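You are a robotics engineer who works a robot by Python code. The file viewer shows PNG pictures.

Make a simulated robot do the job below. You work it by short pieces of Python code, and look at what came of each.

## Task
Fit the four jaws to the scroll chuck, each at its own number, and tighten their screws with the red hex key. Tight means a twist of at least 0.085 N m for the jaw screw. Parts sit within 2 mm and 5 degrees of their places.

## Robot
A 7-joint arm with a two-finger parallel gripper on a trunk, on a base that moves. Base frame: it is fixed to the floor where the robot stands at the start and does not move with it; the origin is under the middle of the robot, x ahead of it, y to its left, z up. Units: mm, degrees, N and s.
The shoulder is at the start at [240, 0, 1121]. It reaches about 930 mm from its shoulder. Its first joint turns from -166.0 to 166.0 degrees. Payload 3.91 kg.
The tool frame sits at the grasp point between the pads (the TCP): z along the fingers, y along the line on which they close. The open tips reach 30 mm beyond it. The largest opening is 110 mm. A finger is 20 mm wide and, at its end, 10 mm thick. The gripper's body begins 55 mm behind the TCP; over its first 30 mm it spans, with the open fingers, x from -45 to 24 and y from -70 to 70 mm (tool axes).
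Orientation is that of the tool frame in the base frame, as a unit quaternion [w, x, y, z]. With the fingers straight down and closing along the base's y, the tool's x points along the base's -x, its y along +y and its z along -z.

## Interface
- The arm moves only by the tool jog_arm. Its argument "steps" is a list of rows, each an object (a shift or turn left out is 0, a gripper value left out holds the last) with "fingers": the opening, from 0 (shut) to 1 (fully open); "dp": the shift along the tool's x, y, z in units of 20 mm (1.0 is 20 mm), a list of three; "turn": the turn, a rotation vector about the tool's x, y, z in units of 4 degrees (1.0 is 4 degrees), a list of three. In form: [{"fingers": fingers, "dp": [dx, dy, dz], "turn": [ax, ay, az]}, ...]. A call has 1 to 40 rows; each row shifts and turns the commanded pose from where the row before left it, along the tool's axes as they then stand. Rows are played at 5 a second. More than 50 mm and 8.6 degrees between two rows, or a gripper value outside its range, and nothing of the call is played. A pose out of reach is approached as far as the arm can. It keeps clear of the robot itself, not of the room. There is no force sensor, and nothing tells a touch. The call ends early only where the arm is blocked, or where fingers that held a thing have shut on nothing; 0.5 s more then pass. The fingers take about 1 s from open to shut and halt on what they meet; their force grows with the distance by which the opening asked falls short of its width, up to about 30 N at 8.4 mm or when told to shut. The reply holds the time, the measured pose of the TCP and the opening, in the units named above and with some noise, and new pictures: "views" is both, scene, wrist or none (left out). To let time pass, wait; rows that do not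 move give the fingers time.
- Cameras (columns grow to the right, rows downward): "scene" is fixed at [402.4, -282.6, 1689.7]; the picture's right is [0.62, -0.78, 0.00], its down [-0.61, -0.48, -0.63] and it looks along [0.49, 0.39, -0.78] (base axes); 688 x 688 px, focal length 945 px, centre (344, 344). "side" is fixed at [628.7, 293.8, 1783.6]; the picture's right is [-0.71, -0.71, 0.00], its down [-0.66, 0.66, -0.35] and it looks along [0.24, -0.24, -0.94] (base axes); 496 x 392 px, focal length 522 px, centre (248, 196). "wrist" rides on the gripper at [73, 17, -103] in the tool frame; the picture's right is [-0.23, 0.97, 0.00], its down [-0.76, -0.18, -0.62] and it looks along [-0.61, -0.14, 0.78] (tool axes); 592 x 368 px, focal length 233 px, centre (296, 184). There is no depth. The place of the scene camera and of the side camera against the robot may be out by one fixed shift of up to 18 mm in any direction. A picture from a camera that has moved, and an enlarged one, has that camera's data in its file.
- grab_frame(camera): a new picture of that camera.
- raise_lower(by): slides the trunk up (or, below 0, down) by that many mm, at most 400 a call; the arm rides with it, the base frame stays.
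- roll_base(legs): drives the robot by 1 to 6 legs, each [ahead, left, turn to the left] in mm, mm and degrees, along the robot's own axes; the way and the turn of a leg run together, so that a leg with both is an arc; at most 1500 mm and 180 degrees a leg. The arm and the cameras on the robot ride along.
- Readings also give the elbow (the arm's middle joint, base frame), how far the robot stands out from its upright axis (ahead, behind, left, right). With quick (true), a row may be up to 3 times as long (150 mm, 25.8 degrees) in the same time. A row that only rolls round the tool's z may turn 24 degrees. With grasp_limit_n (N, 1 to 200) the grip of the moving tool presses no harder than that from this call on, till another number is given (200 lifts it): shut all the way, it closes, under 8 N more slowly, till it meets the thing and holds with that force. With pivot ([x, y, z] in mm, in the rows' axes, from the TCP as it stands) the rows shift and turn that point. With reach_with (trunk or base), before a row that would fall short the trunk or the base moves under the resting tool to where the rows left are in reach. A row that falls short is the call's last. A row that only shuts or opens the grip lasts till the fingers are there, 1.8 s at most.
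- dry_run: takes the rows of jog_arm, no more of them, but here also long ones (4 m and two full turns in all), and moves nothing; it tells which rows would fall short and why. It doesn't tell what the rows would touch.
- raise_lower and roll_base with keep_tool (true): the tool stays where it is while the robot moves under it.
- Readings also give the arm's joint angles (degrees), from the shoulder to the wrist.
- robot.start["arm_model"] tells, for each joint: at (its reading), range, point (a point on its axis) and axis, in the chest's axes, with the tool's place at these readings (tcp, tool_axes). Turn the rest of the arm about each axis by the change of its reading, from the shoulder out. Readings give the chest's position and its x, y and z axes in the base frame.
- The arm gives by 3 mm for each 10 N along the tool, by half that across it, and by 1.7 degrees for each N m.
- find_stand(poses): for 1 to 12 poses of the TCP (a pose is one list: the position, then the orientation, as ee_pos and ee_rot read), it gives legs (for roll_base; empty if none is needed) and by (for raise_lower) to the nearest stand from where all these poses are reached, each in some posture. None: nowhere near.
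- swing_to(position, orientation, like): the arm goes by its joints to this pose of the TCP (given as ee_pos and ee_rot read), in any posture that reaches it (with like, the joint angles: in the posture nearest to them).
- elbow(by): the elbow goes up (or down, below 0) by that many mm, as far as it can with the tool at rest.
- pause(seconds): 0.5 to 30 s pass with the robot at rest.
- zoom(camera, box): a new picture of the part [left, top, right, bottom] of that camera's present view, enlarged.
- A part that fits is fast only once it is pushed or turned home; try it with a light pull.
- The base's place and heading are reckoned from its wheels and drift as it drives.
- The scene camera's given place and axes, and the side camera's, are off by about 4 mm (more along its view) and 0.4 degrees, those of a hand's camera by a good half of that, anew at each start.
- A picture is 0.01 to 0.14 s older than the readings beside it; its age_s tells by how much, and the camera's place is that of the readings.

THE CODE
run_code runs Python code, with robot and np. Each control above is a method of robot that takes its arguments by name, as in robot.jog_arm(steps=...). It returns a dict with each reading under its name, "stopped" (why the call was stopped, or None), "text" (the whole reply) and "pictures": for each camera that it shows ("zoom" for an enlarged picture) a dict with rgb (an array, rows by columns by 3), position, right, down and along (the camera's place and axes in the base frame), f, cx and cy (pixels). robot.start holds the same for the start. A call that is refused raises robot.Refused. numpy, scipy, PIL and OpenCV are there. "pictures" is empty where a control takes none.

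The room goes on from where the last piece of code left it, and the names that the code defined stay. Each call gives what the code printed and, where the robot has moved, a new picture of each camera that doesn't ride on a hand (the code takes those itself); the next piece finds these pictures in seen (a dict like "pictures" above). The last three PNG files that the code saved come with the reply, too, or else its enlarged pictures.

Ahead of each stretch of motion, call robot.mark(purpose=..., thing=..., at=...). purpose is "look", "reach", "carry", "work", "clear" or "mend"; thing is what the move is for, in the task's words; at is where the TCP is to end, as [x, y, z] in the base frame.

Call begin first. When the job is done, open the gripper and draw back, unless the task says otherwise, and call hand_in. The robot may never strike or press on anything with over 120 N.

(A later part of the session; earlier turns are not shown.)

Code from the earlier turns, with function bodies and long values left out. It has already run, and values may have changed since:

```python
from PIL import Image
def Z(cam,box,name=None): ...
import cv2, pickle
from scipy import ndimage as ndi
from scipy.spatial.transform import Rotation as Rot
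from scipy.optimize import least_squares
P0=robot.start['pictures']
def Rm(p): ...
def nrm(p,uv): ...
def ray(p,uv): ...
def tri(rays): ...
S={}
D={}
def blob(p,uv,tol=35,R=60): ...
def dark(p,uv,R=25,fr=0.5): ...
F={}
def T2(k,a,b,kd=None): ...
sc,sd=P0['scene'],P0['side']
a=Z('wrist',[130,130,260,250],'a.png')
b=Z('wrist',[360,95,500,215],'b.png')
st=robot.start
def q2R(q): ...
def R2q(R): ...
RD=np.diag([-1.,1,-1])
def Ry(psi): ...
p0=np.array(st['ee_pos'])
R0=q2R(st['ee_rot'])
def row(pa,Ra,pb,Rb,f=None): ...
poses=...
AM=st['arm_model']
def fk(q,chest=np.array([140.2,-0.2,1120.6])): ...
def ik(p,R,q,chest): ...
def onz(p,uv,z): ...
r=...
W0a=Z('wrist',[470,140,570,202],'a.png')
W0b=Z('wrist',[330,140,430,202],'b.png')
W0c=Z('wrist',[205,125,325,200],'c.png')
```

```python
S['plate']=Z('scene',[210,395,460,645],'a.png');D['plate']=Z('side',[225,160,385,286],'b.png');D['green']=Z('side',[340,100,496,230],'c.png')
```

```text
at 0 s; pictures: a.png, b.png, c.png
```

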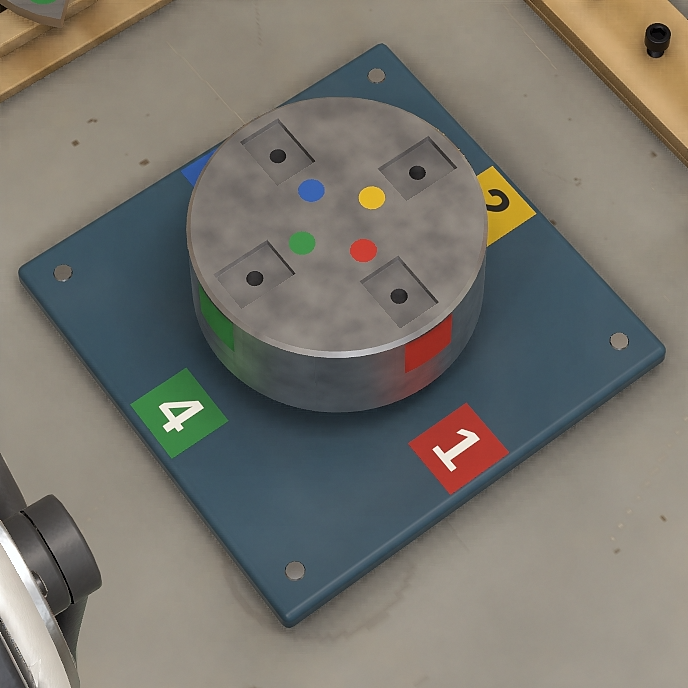

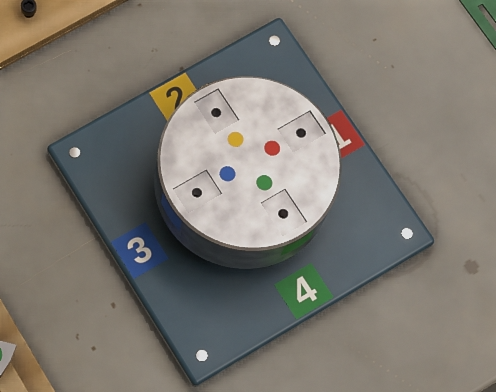

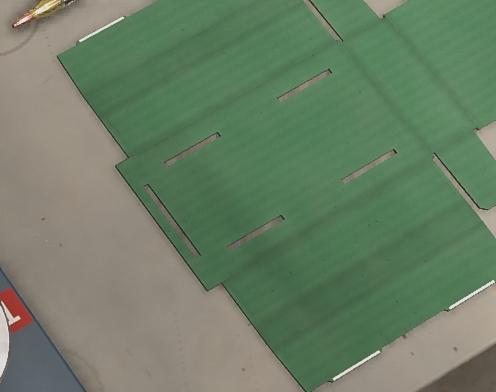

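```python
bolts={}
for nm,s,d in [('b41',(295,570),(407,233)),('b12',(619,341),(274,40)),('b23',(376,75),(74,152)),('b34',(63,272),(202,355))]:
    a,na=blob(S['plate'],s,45,14);b,nb=blob(D['plate'],d,110,10);F[nm]=(nrm(S['plate'],a),nrm(D['plate'],b));bolts[nm]=tri([ray(S['plate'],a),ray(D['plate'],b)])[0];print(nm,a,b,na,nb,bolts[nm])
stain=tri([ray(sc,(302,649.5)),ray(D['plate'],(471.5,267))]);print(stain)
zt=stain[0][2]
L=[(np.array([739.44,227.88,861.87]),ray(W0a,(246,197))),(bolts['b41'],ray(W0b,(241.5,172.5))),(stain[0],ray(W0b,(181,62))),
(onz(D['green'],(356,366),zt+1),ray(W0c,(390,49))),(onz(D['green'],(471.5,295.5),zt+1),ray(W0c,(139,44.5))),(onz(D['green'],(369.5,166),zt+1),ray(W0c,(176,268)))]
sh,e=tri([(o-X,d) for X,(o,d) in L]);print('shift',sh,np.array(e))
```

```text
b41 [295.29 571.3 ] [407.14 233.42] 296 96 [673.6  -35.57 853.29]
b12 [619.38 341.14] [274.47  40.82] 227 77 [813.41 -71.41 853.75]
b23 [376.45  75.59] [ 75.25 152.33] 200 88 [849.35  68.27 853.77]
b34 [ 63.55 274.63] [202.05 355.51] 402 101 [709.71 104.17 851.95]
(array([633.22, -50.43, 843.53]), [np.float64(0.5589605863318543), np.float64(0.5589605863316646)])
shift [ 1.98 -3.13 15.35] [0.64 0.2  0.79 0.54 0.69 1.  ]
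at 0 s; pictures: none, as the robot has not moved
```

```python
robot.mark(purpose='reach',thing='jaw 1',at=[526,-138,1143])
r=robot.roll_base(legs=[[65,0,0]]);print(r['text'])
for k,v in r['pictures'].items(): print(k,{a:b for a,b in v.items() if a!='rgb'})
last=r
```

```text
time: 1.3
ee_pos: [526.1, -137.7, 1142.2]
ee_rot: [0.0, 0.0, 1.0, 0.0]
opening: 110.0
joint angles: [-37.2, 101.0, 50.0, 134.2, 52.5, 108.6, 72.7]
elbow: [600.5, 192.0, 1214.5]
trunk travel left (down, up): [-636.0, 46.0]
robot x, y, heading: [64.2, 1.3, 0.1]
stands out: [609.0, 340.0, 340.0, 340.0]
chest position: [205.0, -0.4, 1121.2]
chest axes: [[1.0, 0.0001, -0.0005], [-0.0001, 1.0, 0.0], [0.0005, 0.0, 1.0]]
scene {'position': array([ 402.4, -282.6, 1689.7]), 'right': array([ 0.62, -0.78,  0.  ]), 'down': array([-0.61, -0.48, -0.63]), 'along': array([ 0.49,  0.39, -0.78]), 'f': 945.1, 'cx': 344.0, 'cy': 344.0, 'age_s': 0.036}
at 1 s; pictures: scene, side
```

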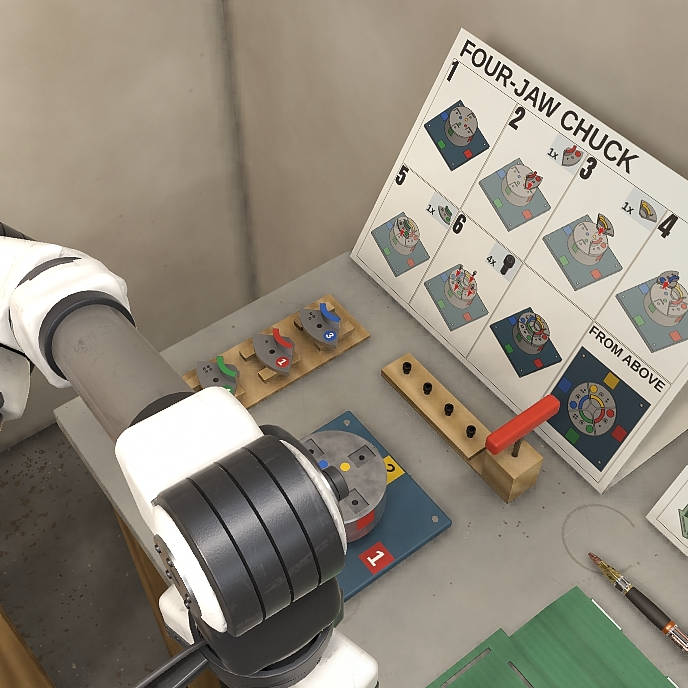

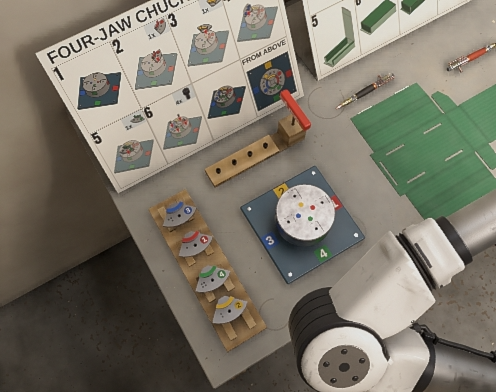

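```python
from scipy.spatial.transform import Slerp
w=robot.grab_frame(camera='wrist')['pictures']['wrist'];print(w['position'],fk(last['joint angles'],np.array(last['chest position']))[0])
TIP110=(Z('wrist',[185,140,245,185]),Z('wrist',[365,105,425,150]))
Image.fromarray(np.vstack([t['rgb'] for t in TIP110])).save('a.png')
cmd={'p':np.array([526.2,-137.9,1142.4]),'R':Ry(0),'f':1.0}
LOG=[]
def yaw(R): return np.degrees(np.arctan2(-R[0,1],R[1,1]))
def plan(wps,step=40,ang=8):
    # wps: (p,R,opening mm or None[,step])
    rows=[];p,R,f=cmd['p'].copy(),cmd['R'].copy(),cmd['f']
    for wp in wps:
        pb,Rb,ob=np.array(wp[0],float),wp[1],wp[2];s=wp[3] if len(wp)>3 else step
        if np.isscalar(Rb):Rb=Ry(Rb)
        fb=f if ob is None else ob/110
        rv=Rot.from_matrix(R.T@Rb).as_rotvec()
        n=max(1,int(np.ceil(max(np.linalg.norm(pb-p)/s,np.degrees(np.linalg.norm(rv))/ang)-1e-6)))
        pa,Ra=p,R
        for i in range(1,n+1):
            pi=p+(pb-p)*i/n;Ri=R@Rot.from_rotvec(rv*i/n).as_matrix()
            rows.append(row(pa,Ra,pi,Ri,None if ob is None else fb));pa,Ra=pi,Ri
        p,R,f=pb,Rb,fb
    return rows,(p,R,f)
def report(r):
    global last
    last=r;pf,Rf,_=fk(r['joint angles'],np.array(r['chest position']))
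    LOG.append(dict(cmd={k:np.copy(v) for k,v in cmd.items()},r={k:v for k,v in r.items() if k!='pictures'}))
    Rr=q2R(r['ee_rot'])
    print('t',r['time'],'stopped',r['stopped'],'| cmd',cmd['p'],round(yaw(cmd['R']),2),'| ee',r['ee_pos'],round(yaw(Rr),2),'zax',Rr[:,2].round(4).tolist(),'| fk',pf,round(yaw(Rf),2),'| open',r['opening'],'q',r['joint angles'],'elbow',r['elbow'],'chest',r['chest position'])
    if r['stopped']:print(r['text'])
def go(wps,step=40,ang=8,dry=False,**kw):
    rows,(p,R,f)=plan(wps,step,ang)
    d=robot.dry_run(steps=rows)
    if dry or 'every row is in reach' not in d['text']:
        print(len(rows),d['text'])
        if dry:return
        raise RuntimeError('out of reach')
    r=robot.jog_arm(steps=rows,**kw);cmd.update(p=p,R=R,f=f);report(r);return r
WP={}
def wshot(name,boxes=(),save='b.png'):
    w=robot.grab_frame(camera='wrist')['pictures']['wrist']
    WP[name]=dict(full=w,z=[Z('wrist',b) for b in boxes],log=len(LOG)-1)
    if save:Image.fromarray(w['rgb']).resize((1184,736),Image.LANCZOS).save(save)
    print('cam',w['position'],'in cmd tool',cmd['R'].T@(w['position']-cmd['p']))
    return WP[name]
robot.mark(purpose='reach',thing='jaw 1',at=[881,183,910])
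go([((735,52,1035),45,60)])
wshot('m1');
```

```text
[ 452.7 -122.2 1245.3] [ 526.17 -138.31 1142.44]
t 3.4 stopped None | cmd [ 735.   52. 1035.] 45.0 | ee [737.4, 52.5, 1032.6] 45.18 zax [-0.0018, -0.0008, -1.0] | fk [ 738.09   52.36 1033.69] 45.24 | open 60.4 q [-65.4, 100.8, 79.0, 113.8, 75.4, 95.6, 84.6] elbow [482.3, 303.2, 1197.5] chest [205.4, -0.9, 1121.4]
cam [ 672.5   11.8 1136.9] in cmd tool [  72.62   15.77 -101.9 ]
at 3 s; pictures: scene, side, a.png, b.png
```

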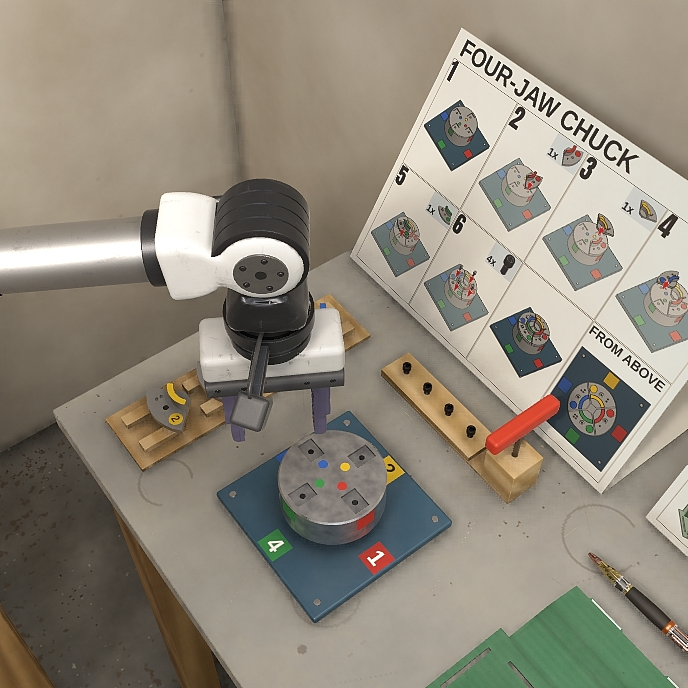

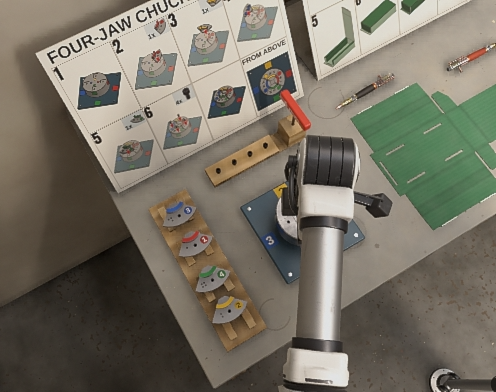

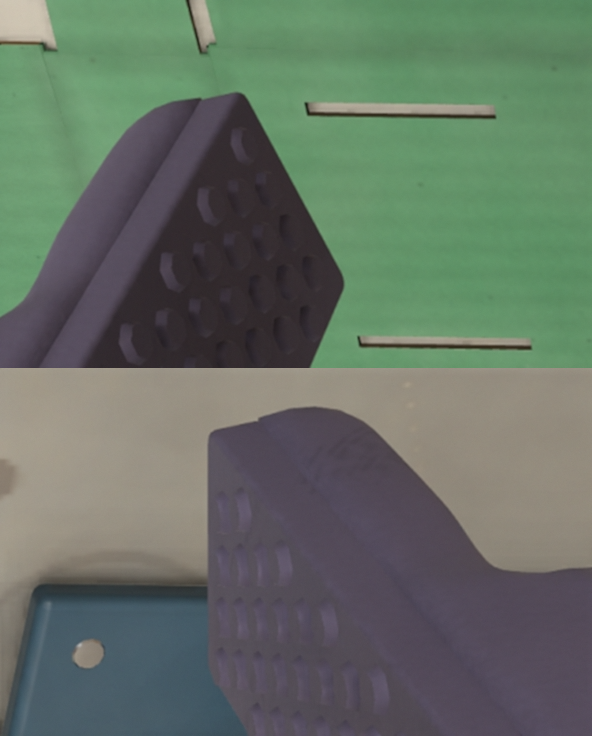

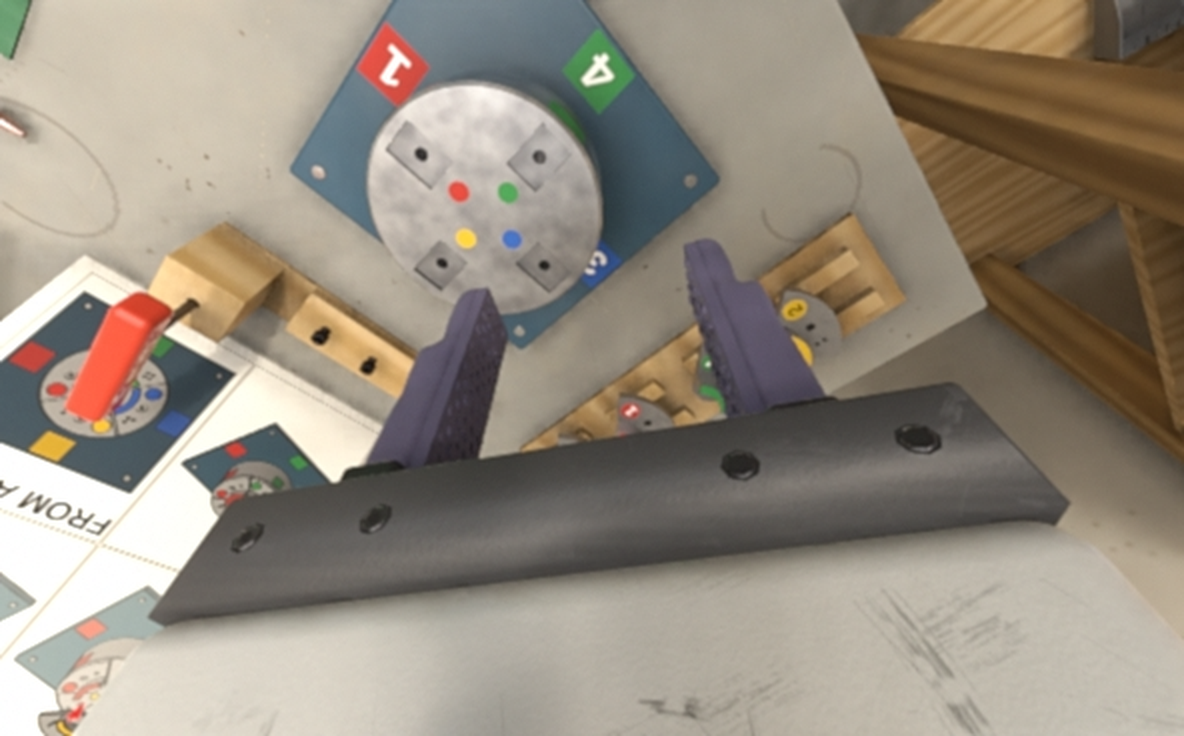

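```python
import time
def proj(cam,X):
    v=(np.asarray(X,float)-cam['o'])@cam['R'];return v[...,:2]/v[...,2:3]
def topx(p,n): return n*p['f']+np.array([p['cx'],p['cy']])
def camof(p,sh=0): return dict(o=np.array(p['position'],float)+sh,R=Rm(p))
def cray(cam,n):
    d=cam['R']@np.array([n[0],n[1],1.]);return cam['o'],d/np.linalg.norm(d)
def conz(cam,n,z):
    o,d=cray(cam,n);return o+d*(z-o[2])/d[2]
def sample(p,cam,X):
    uv=(topx(p,proj(cam,X))-0.5).astype(np.float32)
    return cv2.remap(p['rgb'].astype(np.float32),uv[...,0],uv[...,1],cv2.INTER_CUBIC,borderMode=cv2.BORDER_REPLICATE)
def ortho(p,cam,C,half,res=0.1,ang=0):
    n=int(round(half/res));g=np.arange(-n,n+1)*res;a,b=np.meshgrid(g,-g);c,s=np.cos(np.radians(ang)),np.sin(np.radians(ang))
    return sample(p,cam,np.stack([C[0]+c*a-s*b,C[1]+s*a+c*b,np.full_like(a,C[2])],-1))
def circ(p,cam,C,r,search=5,dr=0.8,fixr=False):
    res=0.15;half=search+r+1;im=cv2.GaussianBlur(ortho(p,cam,C,half,res),(0,0),1.3);n=(im.shape[0]-1)//2
    gx=cv2.Sobel(im,-1,1,0);gy=cv2.Sobel(im,-1,0,1);m=int(search/res);sc=np.zeros((2*m+1,2*m+1))
    for t in np.linspace(0,2*np.pi,48,endpoint=False):
        dx,dy=int(round(r/res*np.cos(t))),int(round(r/res*np.sin(t)));sl=(slice(n-m+dy,n+m+1+dy),slice(n-m+dx,n+m+1+dx))
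        sc+=np.sqrt(np.linalg.norm(gx[sl]*np.cos(t)+gy[sl]*np.sin(t),axis=2))
    i,j=np.unravel_index(sc.argmax(),sc.shape);c=np.array([C[0]+(j-m)*res,C[1]-(i-m)*res]);r0=r
    for it in range(2):
        th=np.linspace(0,2*np.pi,72,endpoint=False);rr=np.arange(r-dr,r+dr,0.03)
        X=np.stack([c[0]+np.outer(np.cos(th),rr),c[1]+np.outer(np.sin(th),rr),np.full((72,len(rr)),C[2])],-1)
        g=np.linalg.norm(ndi.gaussian_filter1d(sample(p,cam,X),4,axis=1,order=1,mode='nearest'),axis=2);k=g.argmax(1);E=X[np.arange(72),k,:2]
        ok=(k>2)&(k<len(rr)-3)
        if ok.sum()<8:return np.r_[c,C[2]],r,0.
        s=least_squares(lambda x:np.linalg.norm(E[ok]-x[:2],axis=1)-(r0 if fixr else x[2]),[c[0],c[1],r],loss='cauchy',f_scale=0.08);c,r=s.x[:2],s.x[2]
    return np.r_[c,C[2]],r,float((abs(s.fun)<0.15).sum()/72)
SZ={'scene':(688,688,945.1,344,344),'side':(496,392,521.6,248,196),'wrist':(592,368,232.9,296,184)}
def zat(name,cam,X,k=6,save=None):
    W_,H_,f,cx,cy=SZ[name];u,v=proj(cam,X)*f+[cx,cy]
    if not(3<u<W_-3 and 3<v<H_-3):return None
    w_,h_=round(W_/k),round(H_/k);l=int(np.clip(round(u-w_/2),0,W_-w_));t=int(np.clip(round(v-h_/2),0,H_-h_))
    return Z(name,[l,t,l+w_,t+h_],save)
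CAL={'scene':camof(P0['scene'],sh),'side':camof(P0['side'],sh)}
LM={k:tri([cray(CAL['scene'],a),cray(CAL['side'],b)])[0] for k,(a,b) in F.items()}
for j,k,s,d in [('1','j13',(225,434),(294,246)),('3','j13',(476,295),(214,101)),('2','j24',(242,417),(316,248)),('4','j24',(508,270),(231,95))]:
    LM['n'+j]=T2(k,s,d)[0]+sh
RAD={'d':4.6,'h':3.0,'j':3.3,'b':3.5,'n':7.6}
OBS=[]
for k,X in LM.items():
    key={'d':'chuck','h':'chuck','b':'plate'}.get(k[0]) or ('j13' if k[1] in '13' else 'j24')
    o=[]
    for nm,PP in (('scene',S),('side',D)):
        c,rr,qq=circ(PP[key],CAL[nm],X,RAD[k[0]],3);OBS.append((nm,k,proj(CAL[nm],c),qq));o+=[c,round(rr,2),round(qq,2)]
    print(k,*o)
def settle(n=1):
    for i in range(n): report(robot.pause(seconds=0.5))
settle(1)
w=wshot('m1',save=None)['full'];cam=camof(w)
for k in ['dotR','dotY','dotB','dotG','h1','h2','h3','h4','b12','b23','b34','n1','j1','n2','j2']:
    p=zat('wrist',cam,LM[k]);c,rr,qq=circ(p,cam,LM[k],RAD[k[0]],6);print(k,c-LM[k],round(rr,2),round(qq,2));OBS.append(('m1',k,proj(cam,c),qq))
TIP60=(Z('wrist',[220,135,280,180]),Z('wrist',[325,112,385,157]))
Image.fromarray(np.vstack([t['rgb'] for t in TIP60])).save('a.png')
Sm1=Z('scene',[220,360,335,475],'b.png')
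Wm1s=Z('wrist',[20,100,220,224],'c.png')
```

```text
dotB [766.53  28.13 928.81] 4.58 1.0 [768.11  27.5  928.81] 4.54 1.0
dotY [777.35   9.83 928.87] 4.58 1.0 [778.94   9.19 928.87] 4.58 1.0
dotR [759.06  -1.01 928.92] 4.56 1.0 [760.53  -1.65 928.92] 4.55 1.0
dotG [748.26  17.29 928.88] 4.58 1.0 [749.73  16.72 928.88] 4.53 1.0
h3 [771.54  47.58 925.67] 2.93 1.0 [773.18  46.92 925.67] 2.88 1.0
h2 [796.67   4.81 925.91] 2.93 1.0 [798.39   4.1  925.91] 2.87 1.0
h1 [754.04 -20.47 926.06] 2.94 1.0 [755.45 -21.03 926.06] 2.86 1.0
h4 [728.89  22.28 925.78] 2.94 1.0 [730.27  21.74 925.78] 2.87 1.0
j1 [868.19 186.39 877.61] 3.23 1.0 [870.76 185.53 877.61] 3.15 1.0
j3 [930.1  168.98 877.73] 3.22 1.0 [933.04 168.02 877.73] 3.17 1.0
j2 [740.47 225.04 877.23] 3.23 1.0 [742.4  224.31 877.23] 3.17 1.0
j4 [800.3  208.3  877.49] 3.23 1.0 [802.54 207.55 877.49] 3.17 1.0
b41 [675.15 -38.24 868.64] 3.13 0.96 [676.2  -39.02 868.64] 3.32 0.79
b12 [814.65 -74.18 869.1 ] 3.15 0.89 [816.25 -75.09 869.1 ] 3.31 0.9
b23 [850.26  65.46 869.12] 3.15 0.88 [852.56  64.82 869.12] 3.22 1.0
b34 [711.3  102.17 867.3 ] 3.18 0.75 [712.6  100.71 867.3 ] 3.34 0.93
n1 [864.25 167.51 878.04] 7.45 0.99 [866.82 166.83 878.04] 7.47 1.0
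n3 [926.08 150.08 878.23] 7.47 1.0 [929.04 149.34 878.23] 7.48 1.0
n2 [736.51 206.01 877.85] 7.49 1.0 [738.55 205.66 877.85] 7.44 0.99
n4 [796.49 189.53 877.67] 7.48 0.97 [798.67 188.81 877.67] 7.49 1.0
t 3.9 stopped None | cmd [ 735.   52. 1035.] 45.0 | ee [737.3, 52.3, 1032.7] 45.18 zax [0.0, 0.0, -1.0] | fk [ 737.89   51.8  1034.18] 45.13 | open 60.4 q [-65.4, 100.8, 78.9, 113.9, 75.4, 95.6, 84.6] elbow [482.3, 303.2, 1197.5] chest [205.5, -0.9, 1121.4]
cam [ 672.3   11.6 1136.9] in cmd tool [  72.9    15.77 -101.9 ]
dotR [-0.71 -1.23  0.  ] 4.57 1.0
dotY [-0.59 -1.1   0.  ] 4.63 1.0
dotB [-0.71 -1.02  0.  ] 4.59 1.0
dotG [-0.82 -1.19  0.  ] 4.59 1.0
h1 [-0.7 -1.3  0. ] 2.92 1.0
h2 [-0.47 -1.04  0.  ] 2.91 1.0
h3 [-0.73 -0.84  0.  ] 2.91 1.0
h4 [-0.98 -1.17  0.  ] 2.95 1.0
b12 [-0.1  -1.43  0.  ] 3.21 0.99
b23 [-0.21 -0.38  0.  ] 3.23 0.83
b34 [-1.16  0.    0.  ] 3.23 0.78
n1 [-0.33  0.52  0.  ] 7.46 0.99
j1 [-0.24  0.79  0.  ] 3.18 1.0
n2 [-1.49  0.29  0.  ] 7.59 0.99
j2 [-1.53  0.79  0.  ] 3.2 1.0
at 4 s; pictures: scene, side, a.png, b.png, c.png
```

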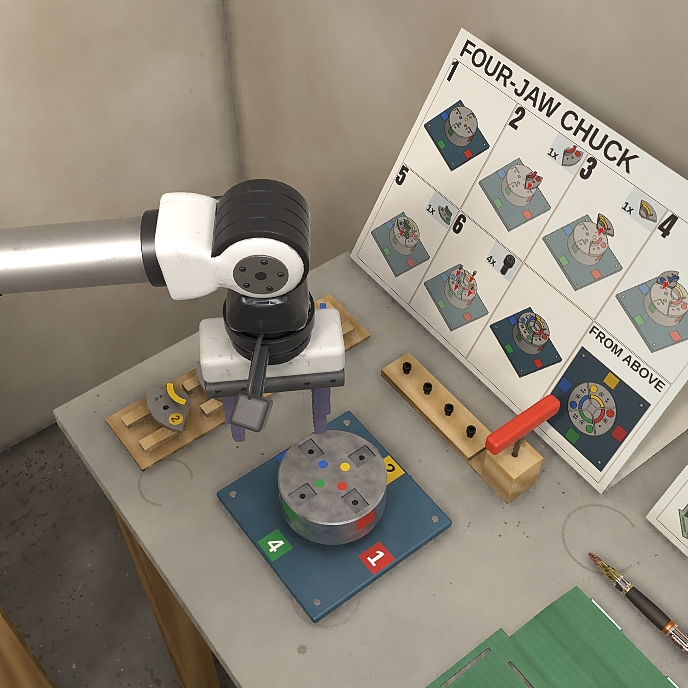

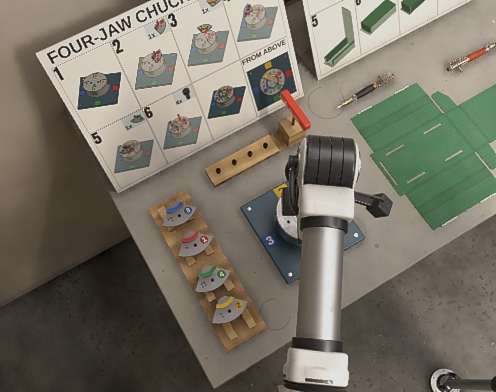

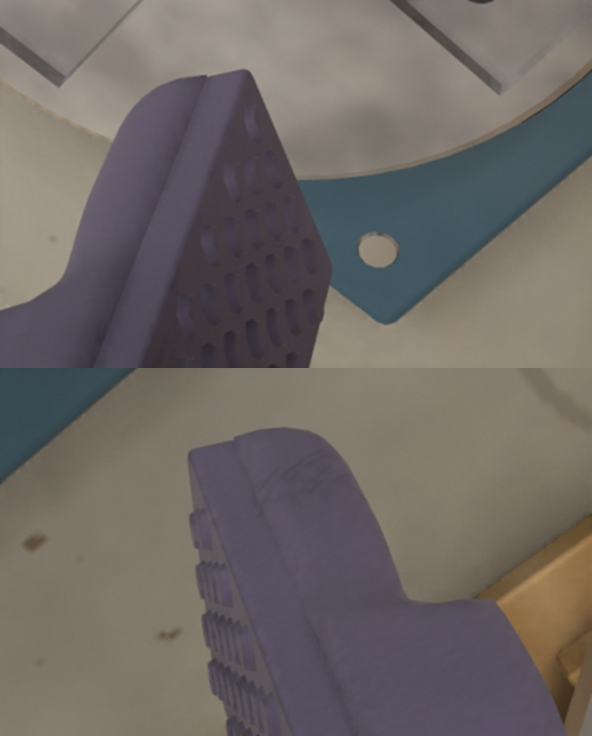

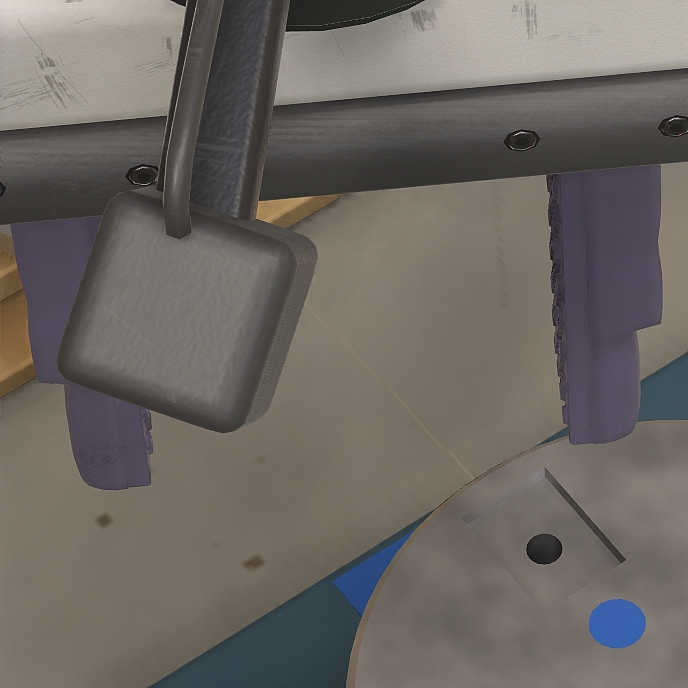

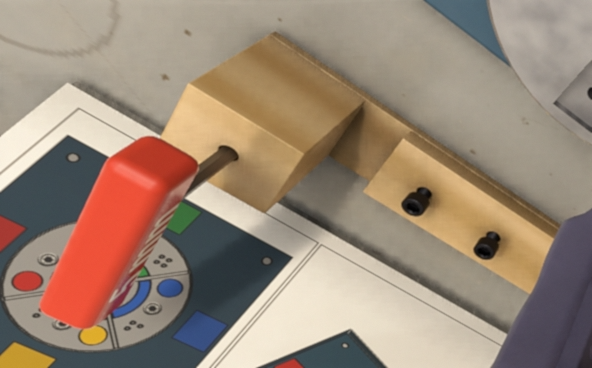

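```python
go([((868,171,965),75.6,26),((881.0,183.3,936),75.6,26,20)])
w=wshot('m2')['full'];cam=camof(w)
Sm2=zat('scene',CAL['scene'],[881,183,895],6,'a.png')
```

```text
t 5.8 stopped None | cmd [881.  183.3 936. ] 75.6 | ee [880.2, 183.5, 935.0] 75.37 zax [-0.0024, 0.0032, -1.0] | fk [880.9  182.58 935.84] 75.41 | open 26.6 q [-56.5, 93.9, 91.9, 77.8, 85.9, 89.2, 83.4] elbow [533.6, 280.9, 1147.8] chest [205.5, -0.9, 1121.4]
cam [ 844.8  115.6 1037.2] in cmd tool [  74.58   18.23 -101.2 ]
at 6 s; pictures: scene, side, b.png, a.png
```

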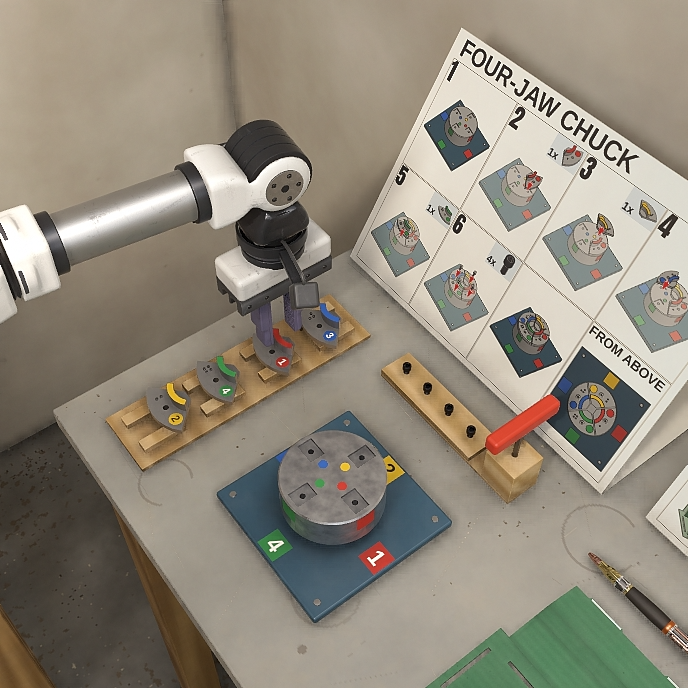

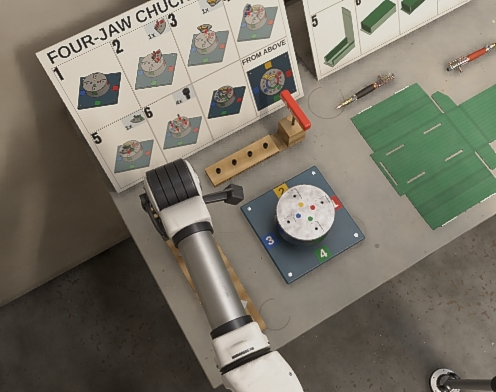

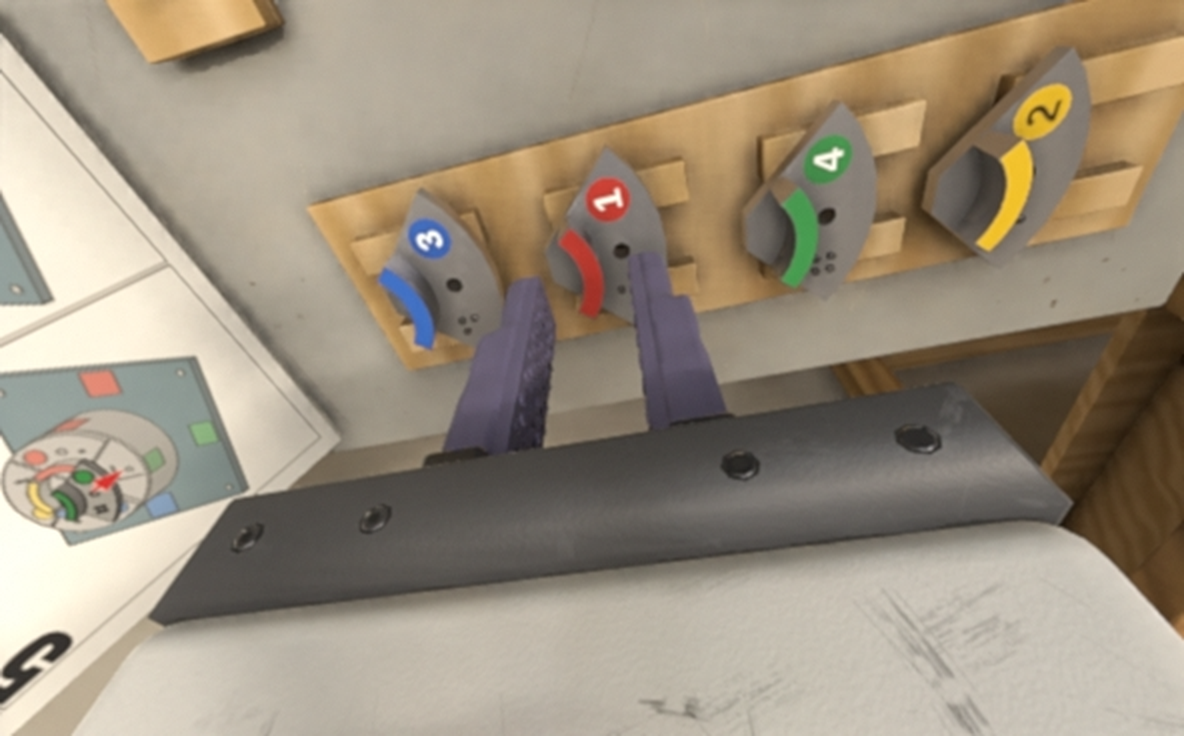

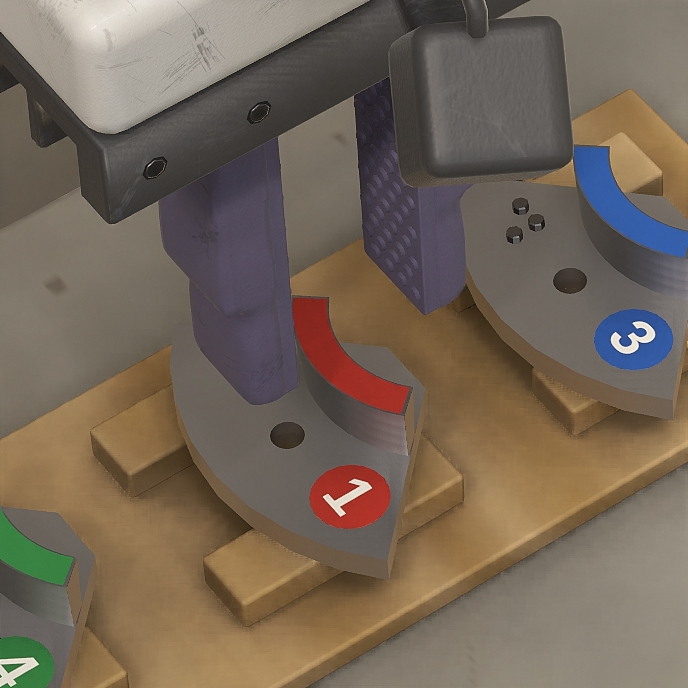

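```python
RAD={'d':4.58,'h':2.92,'j':3.2,'b':3.2,'n':7.48}
CAMS={'m1':camof(WP['m1']['full']),'m2':camof(WP['m2']['full'])}
cam=CAMS['m2']
for k in ['n1','j1','n2','n3','j3','n4','j4']:
    p=zat('wrist',cam,LM[k],5);c,rr,qq=circ(p,cam,LM[k],RAD[k[0]],5);print(k,c-LM[k],round(rr,2),round(qq,2));OBS.append(('m2',k,proj(cam,c),qq))
TIP26=(Z('wrist',[235,130,295,175]),Z('wrist',[290,118,350,163]))
Image.fromarray(np.vstack([t['rgb'] for t in TIP26])).save('a.png')
BS=[Z('wrist',[u-20,v-12,u+20,v+13]) for u,v in [(124,269),(188,259),(370,232),(459,219)]]
Image.fromarray(np.vstack([np.hstack([BS[0]['rgb'],BS[1]['rgb']]),np.hstack([BS[2]['rgb'],BS[3]['rgb']])])).save('b.png')
Wm2j=Z('wrist',[220,65,390,171],'c.png')
```

```text
n1 [-0.87 -0.9   0.  ] 7.51 1.0
j1 [-0.96 -0.7   0.  ] 3.23 1.0
n2 [-1.97 -1.07  0.  ] 7.57 0.93
n3 [-0.41 -0.79  0.  ] 7.51 1.0
j3 [-0.41 -0.69  0.  ] 3.23 1.0
n4 [-1.54 -0.91  0.  ] 7.55 1.0
j4 [-1.71 -0.66  0.  ] 3.22 1.0
at 6 s; pictures: a.png, b.png, c.png
```

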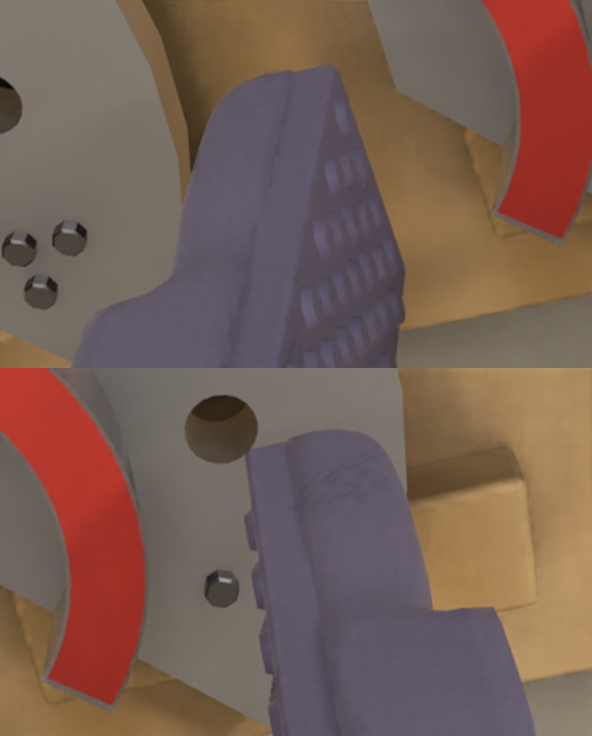

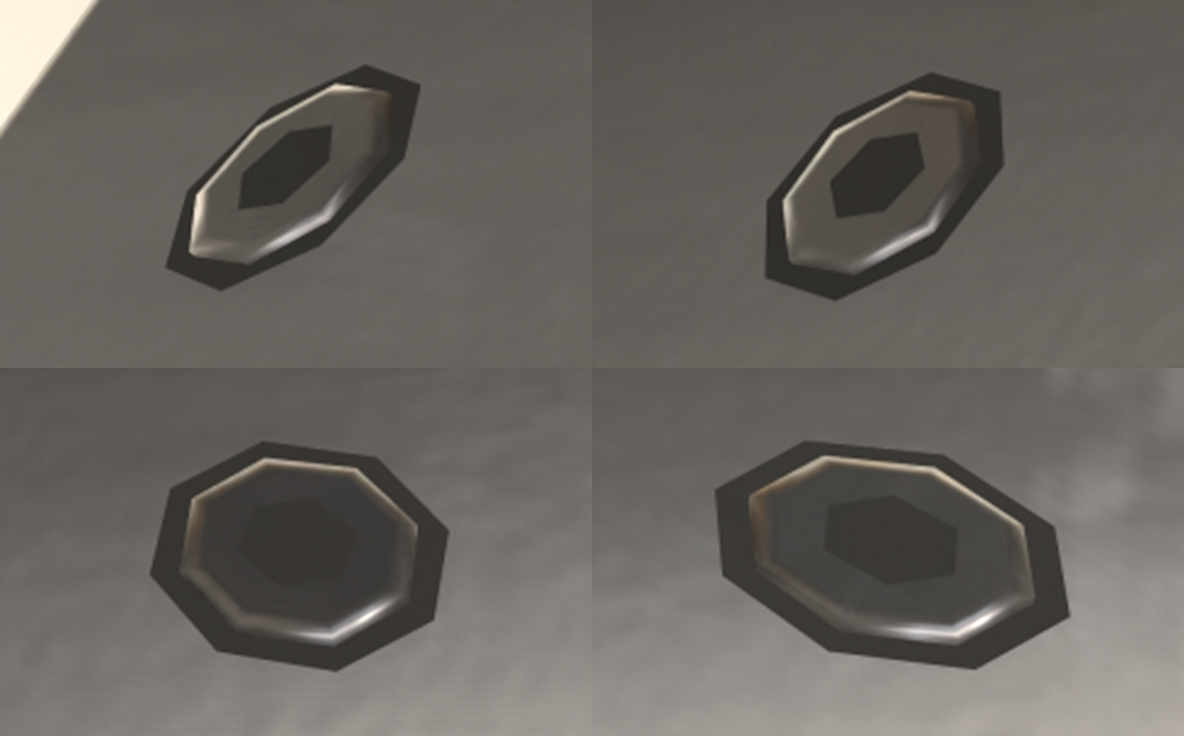

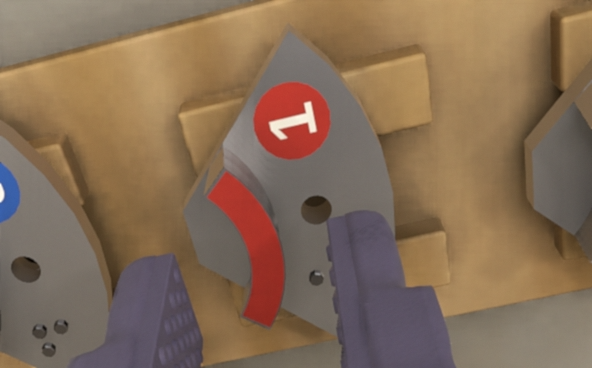

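```python
HE0=dict(o=np.array([73.,17,-103]),R=Ry(0).T@Rm(P0['wrist']))
GO=[] # (camera, hand pose name, feature, opening, normalised coords)
for i,(nm,uv) in enumerate(zip(['-o','-i','+i','+o'],[(286,167),(285,176),(300,174),(300,171)])):GO.append(('wrist',None,nm,0,nrm(BS[i],uv)))
for T,op,l in [(TIP110,110,[(0,'-n',(241,91)),(0,'-f',(346,283)),(1,'+n',(208,63)),(1,'+f',(209,307))]),(TIP60,60,[(0,'-n',(248,67)),(0,'-f',(333,270)),(1,'+n',(188,84))]),(TIP26,26,[(0,'-n',(337,63)),(0,'-f',(406,275)),(1,'+n',(247,82))])]:
    for i,nm,uv in l:GO.append(('wrist',None,nm,op,nrm(T[i],uv)))
for P,h,op,l in [(Sm1,'m1',60,[('+i',(143,175)),('-i',(522,140)),('-o',(676,126)),('+n',(151,486)),('-n',(570,444))]),(Sm2,'m2',26,[('+o',(155,168)),('+i',(260,113)),('-n',(424,315)),('-f',(363,254)),('+n',(297,391))])]:
    for nm,uv in l:GO.append(('scene',h,nm,op,nrm(P,uv)))
def nominal_hand(w):
    R=Rm(w)@HE0['R'].T;return np.array(w['position'])-R@HE0['o'],R
HP={k:nominal_hand(WP[k]['full']) for k in ['m1','m2']}
def rz(a): return Rot.from_euler('z',a,degrees=True).as_matrix()
def rv(v): return Rot.from_rotvec(v,degrees=True).as_matrix()
def uvec(a): return np.array([np.cos(np.radians(a)),np.sin(np.radians(a)),0])
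SLOT={'1':-90,'2':0,'3':90,'4':180};COL={'R':'1','Y':'2','B':'3','G':'4'}
def BA(verbose=True):
    names=list(HP)
    par=dict(scene=np.zeros(6),side=np.zeros(6),he=np.zeros(6),ch=np.array([763.5,13.3,928.9,-14.4,15.1,35.,3.]),jz=np.array([877.5,-1,19.3,0.3]),g=np.array([25.,-62,28,50,10,0.6]))
    for j in '1234':par['j'+j]=np.r_[LM['j'+j][:2],165.6]
    free=[k for k in LM if k[0] not in 'dhjn']
    for k in free:par[k]=LM[k].copy()
    for h in names:par['H'+h]=np.zeros(6)
    ks=list(par);ix=np.cumsum([0]+[len(par[k]) for k in ks])
    def un(x):
        P={k:x[ix[i]:ix[i+1]] for i,k in enumerate(ks)};C={};H={};L={}
        for c in('scene','side'):C[c]=dict(o=P0[c]['position']+sh+P[c][:3],R=rv(P[c][3:])@Rm(P0[c]))
        he=dict(o=HE0['o']+P['he'][:3],R=rv(P['he'][3:])@HE0['R'])
        for h in names:
            H[h]=(HP[h][0]+P['H'+h][:3],rv(P['H'+h][3:])@HP[h][1]);C[h]=dict(o=H[h][0]+H[h][1]@he['o'],R=H[h][1]@he['R'])
        ch=P['ch']
        for c,j in COL.items():
            u=uvec(ch[3]+SLOT[j]);L['dot'+c]=ch[:3]+ch[4]*u;L['h'+j]=ch[:3]+ch[5]*u-[0,0,ch[6]]
            J=P['j'+j];L['j'+j]=np.r_[J[:2],P['jz'][0]];L['n'+j]=L['j'+j]+rz(J[2])@P['jz'][1:]
        for k in free:L[k]=P[k]
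        return P,C,H,L,he
    def res(x):
        P,C,H,L,he=un(x);r=[]
        for c,k,n,q in OBS:
            r.append((proj(C[c],L[k])-n)*np.linalg.norm(L[k]-C[c]['o'])/(0.15 if k[0]=='b' else 0.05))
        g=P['g']
        for c,h,nm,op,n in GO:
            s=1 if nm[0]=='+' else -1
            X={'i':[g[0],s*g[2],g[1]],'o':[g[0],s*g[3],g[1]],'n':[g[4],s*(op/2+g[5]),30],'f':[-g[4],s*(op/2+g[5]),30]}[nm[1]];X=np.array(X)
            cam=he
            if c!='wrist':X=H[h][0]+H[h][1]@X;cam=C[c]
            r.append((proj(cam,X)-n)*np.linalg.norm(X-cam['o'])/(0.12 if nm[1] in 'io' else 0.25))
        for c in('scene','side'):r+=[P[c][:3]/8,P[c][3:]/0.4]
        r+=[P['he'][:3]/2.5,P['he'][3:]/0.25]
        for h in names:r+=[P['H'+h][:3]/1.0,P['H'+h][3:]/0.2]
        return np.concatenate(r)
    s=least_squares(res,np.concatenate([par[k] for k in ks]),loss='soft_l1');P,C,H,L,he=un(s.x)
    if verbose:
        print('rms',np.sqrt((s.fun**2).mean()),'max',abs(s.fun).max())
        for k in ks:print(k,P[k])
    return P,C,H,L,he,s
P,C,H,L,HE,s=BA()
print(s.fun[2*len(OBS):2*len(OBS)+2*len(GO)].reshape(-1,2).T)
for h in H:print(h,H[h][0],yaw(H[h][1]),H[h][1][:,2]*57.3)
```

```text
rms 0.37660347353551615 max 2.1862427369837727
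scene [-2.79 -1.87 -0.11  0.06 -0.16  0.  ]
side [-1.38 -0.21 -1.99 -0.1   0.08  0.18]
he [-0.4   0.69 -0.12 -0.01  0.09  0.05]
ch [762.19  12.51 929.91 -14.34  15.03  35.08   3.02]
jz [879.85  -0.39  19.05   0.05]
g [ 23.89 -64.87  25.28  46.04   9.88   1.15]
j1 [867.31 184.97 167.47]
j2 [739.4  223.2  167.48]
j3 [929.34 167.74 167.44]
j4 [799.32 206.7  167.5 ]
b41 [674.39 -39.54 870.36]
b12 [814.14 -75.24 870.35]
b23 [849.84  64.48 870.46]
b34 [710.07 100.18 870.48]
Hm1 [ 0.45 -0.13 -0.43  0.   -0.01 -0.07]
Hm2 [-0.37  0.16  0.47 -0.08 -0.   -0.03]
[[-0.04  0.02 -0.08 -0.2   0.56  0.39  0.34  0.07  0.6   0.64 -0.16 -0.68 -0.16 -0.15  0.2  -0.2   0.21 -0.43  0.47  0.25 -1.19  0.41  0.4   0.21]
 [ 0.29  0.08  0.28  0.43 -0.1   0.55  0.23 -1.15  0.24  0.19 -0.48  0.13 -0.76  0.25  0.24  0.52  0.34 -0.29  0.71  0.71 -0.18  1.35 -1.94 -2.19]]
m1 [ 735.98   51.24 1033.28] 45.15940606702024 [ -0.13  -0.04 -57.3 ]
m2 [878.91 182.51 934.8 ] 75.41675551593727 [ -0.18   0.12 -57.3 ]
at 6 s; pictures: none, as the robot has not moved
```

```python
CAL={k:C[k] for k in('scene','side')};LM.update(L);CH=P['ch'].copy();ZJ=P['jz'][0]
def edgefind(p,cam,X,N,half=0.8,chan=None,sig=0.1):
    t=np.arange(-half,half+1e-6,0.025);Q=X[:,None,:]+N[:,None,:]*t[None,:,None];v=sample(p,cam,Q)
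    if chan is None:g=np.linalg.norm(ndi.gaussian_filter1d(v,sig/0.025,axis=1,order=1,mode='nearest'),axis=2)
    else:g=-ndi.gaussian_filter1d(chan(v),sig/0.025,axis=1,order=1,mode='nearest')
    k=g.argmax(1);n=proj(cam,Q[np.arange(len(X)),k]);uv=topx(p,n);h,w=p['rgb'].shape[:2]
    ok=(k>2)&(k<len(t)-3)&(uv[:,0]>3)&(uv[:,0]<w-3)&(uv[:,1]>3)&(uv[:,1]<h-3)
    return n,g.max(1)*ok
sat=lambda v:v.max(-1)-v.min(-1)
def arc(c,r,a0,a1,n,z,sg=1):
    a=np.radians(np.linspace(a0,a1,n));N=np.stack([np.cos(a),np.sin(a),0*a],1);return np.array([c[0],c[1],z])+r*N,N*sg
def seg(a,b,nv,n):
    t=np.linspace(0.15,0.85,n)[:,None];return np.array(a)*(1-t)+np.array(b)*t,np.tile(nv,(n,1))
def cat(l): return np.vstack([a for a,b in l]),np.vstack([b for a,b in l])
def ribmodel(m): # jaw frame: origin at the hole on the plate's top, x outward
    cx,ri,ro,h,ai,ao=m;c=np.array([cx,0,h]);l=[arc(c,ri,-38,38,30,h,-1),arc(c,ro,-38,38,30,h)]
    for s in(1,-1):l.append(seg(c+ri*uvec(s*ai),c+ro*uvec(s*ao),uvec(s*(42+90)),12))
    return cat(l)
def fitedges(model,x0,views,halfs=(1.5,0.7,0.4),prior=None,thr=0.6):
    # model(x)-> list of (X,N,chan); views: (picture,cam or function of x)
    x=np.array(x0,float)
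    for hf in halfs:
        M=model(x);ob=[]
        for p,cam in views:
            c=cam(x) if callable(cam) else cam
            for i,(X,N,chn) in enumerate(M):
                n,g=edgefind(p,c,X,N,hf,chn);ok=g>thr
                Tn=np.cross(N,[0,0,1.]);t2=proj(c,X+0.1*Tn)-proj(c,X);n2=np.stack([t2[:,1],-t2[:,0]],1);n2/=np.linalg.norm(n2,axis=1)[:,None]
                ob.append((cam,i,ok,n[ok],n2[ok]*np.linalg.norm(X[ok]-c['o'],axis=1)[:,None]))
        def res(x):
            M=model(x);r=[((proj(cam(x) if callable(cam) else cam,M[i][0][ok])-n)*n2).sum(1) for cam,i,ok,n,n2 in ob]
            if prior is not None:r.append(prior(x))
            return np.concatenate(r)
        s=least_squares(res,x,loss='cauchy',f_scale=max(0.05,hf/6));x=s.x
    return x,(round(float(np.median(abs(s.fun))),3),int((abs(s.fun)<0.12).sum()),len(s.fun))
def mod(x):
    X,N=ribmodel(x[:6]);R=rz(x[6]);return [(X@R.T+LM['j1'],N@R.T,sat)]
x,e=fitedges(mod,[-35,20.6,27.3,13.2,41,41,165.66],[(S['j13'],CAL['scene']),(D['j13'],CAL['side']),(Wm2j,C['m2'])]);print(x,e)
RIB=x[:6];YJ=x[6];DISC=rz(-YJ)@(LM['n1']-LM['j1']);print(DISC)
ims=[ortho(p,c,LM['j1'],40,0.15,YJ) for p,c in [(S['j13'],CAL['scene']),(D['j13'],CAL['side']),(Wm2j,C['m2'])]]
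Image.fromarray(np.hstack(ims).clip(0,255).astype(np.uint8)).save('a.png')
ims=[ortho(p,c,CH[:3],56,0.15,CH[3]) for p,c in [(S['chuck'],CAL['scene']),(D['chuck'],CAL['side'])]]
Image.fromarray(np.hstack(ims).clip(0,255).astype(np.uint8)).save('b.png')
```

```text
[-35.14  20.88  27.27  13.09  39.74  39.85 165.72] (0.026, 233, 252)
[-0.98 19.03  0.05]
at 6 s; pictures: a.png, b.png
```

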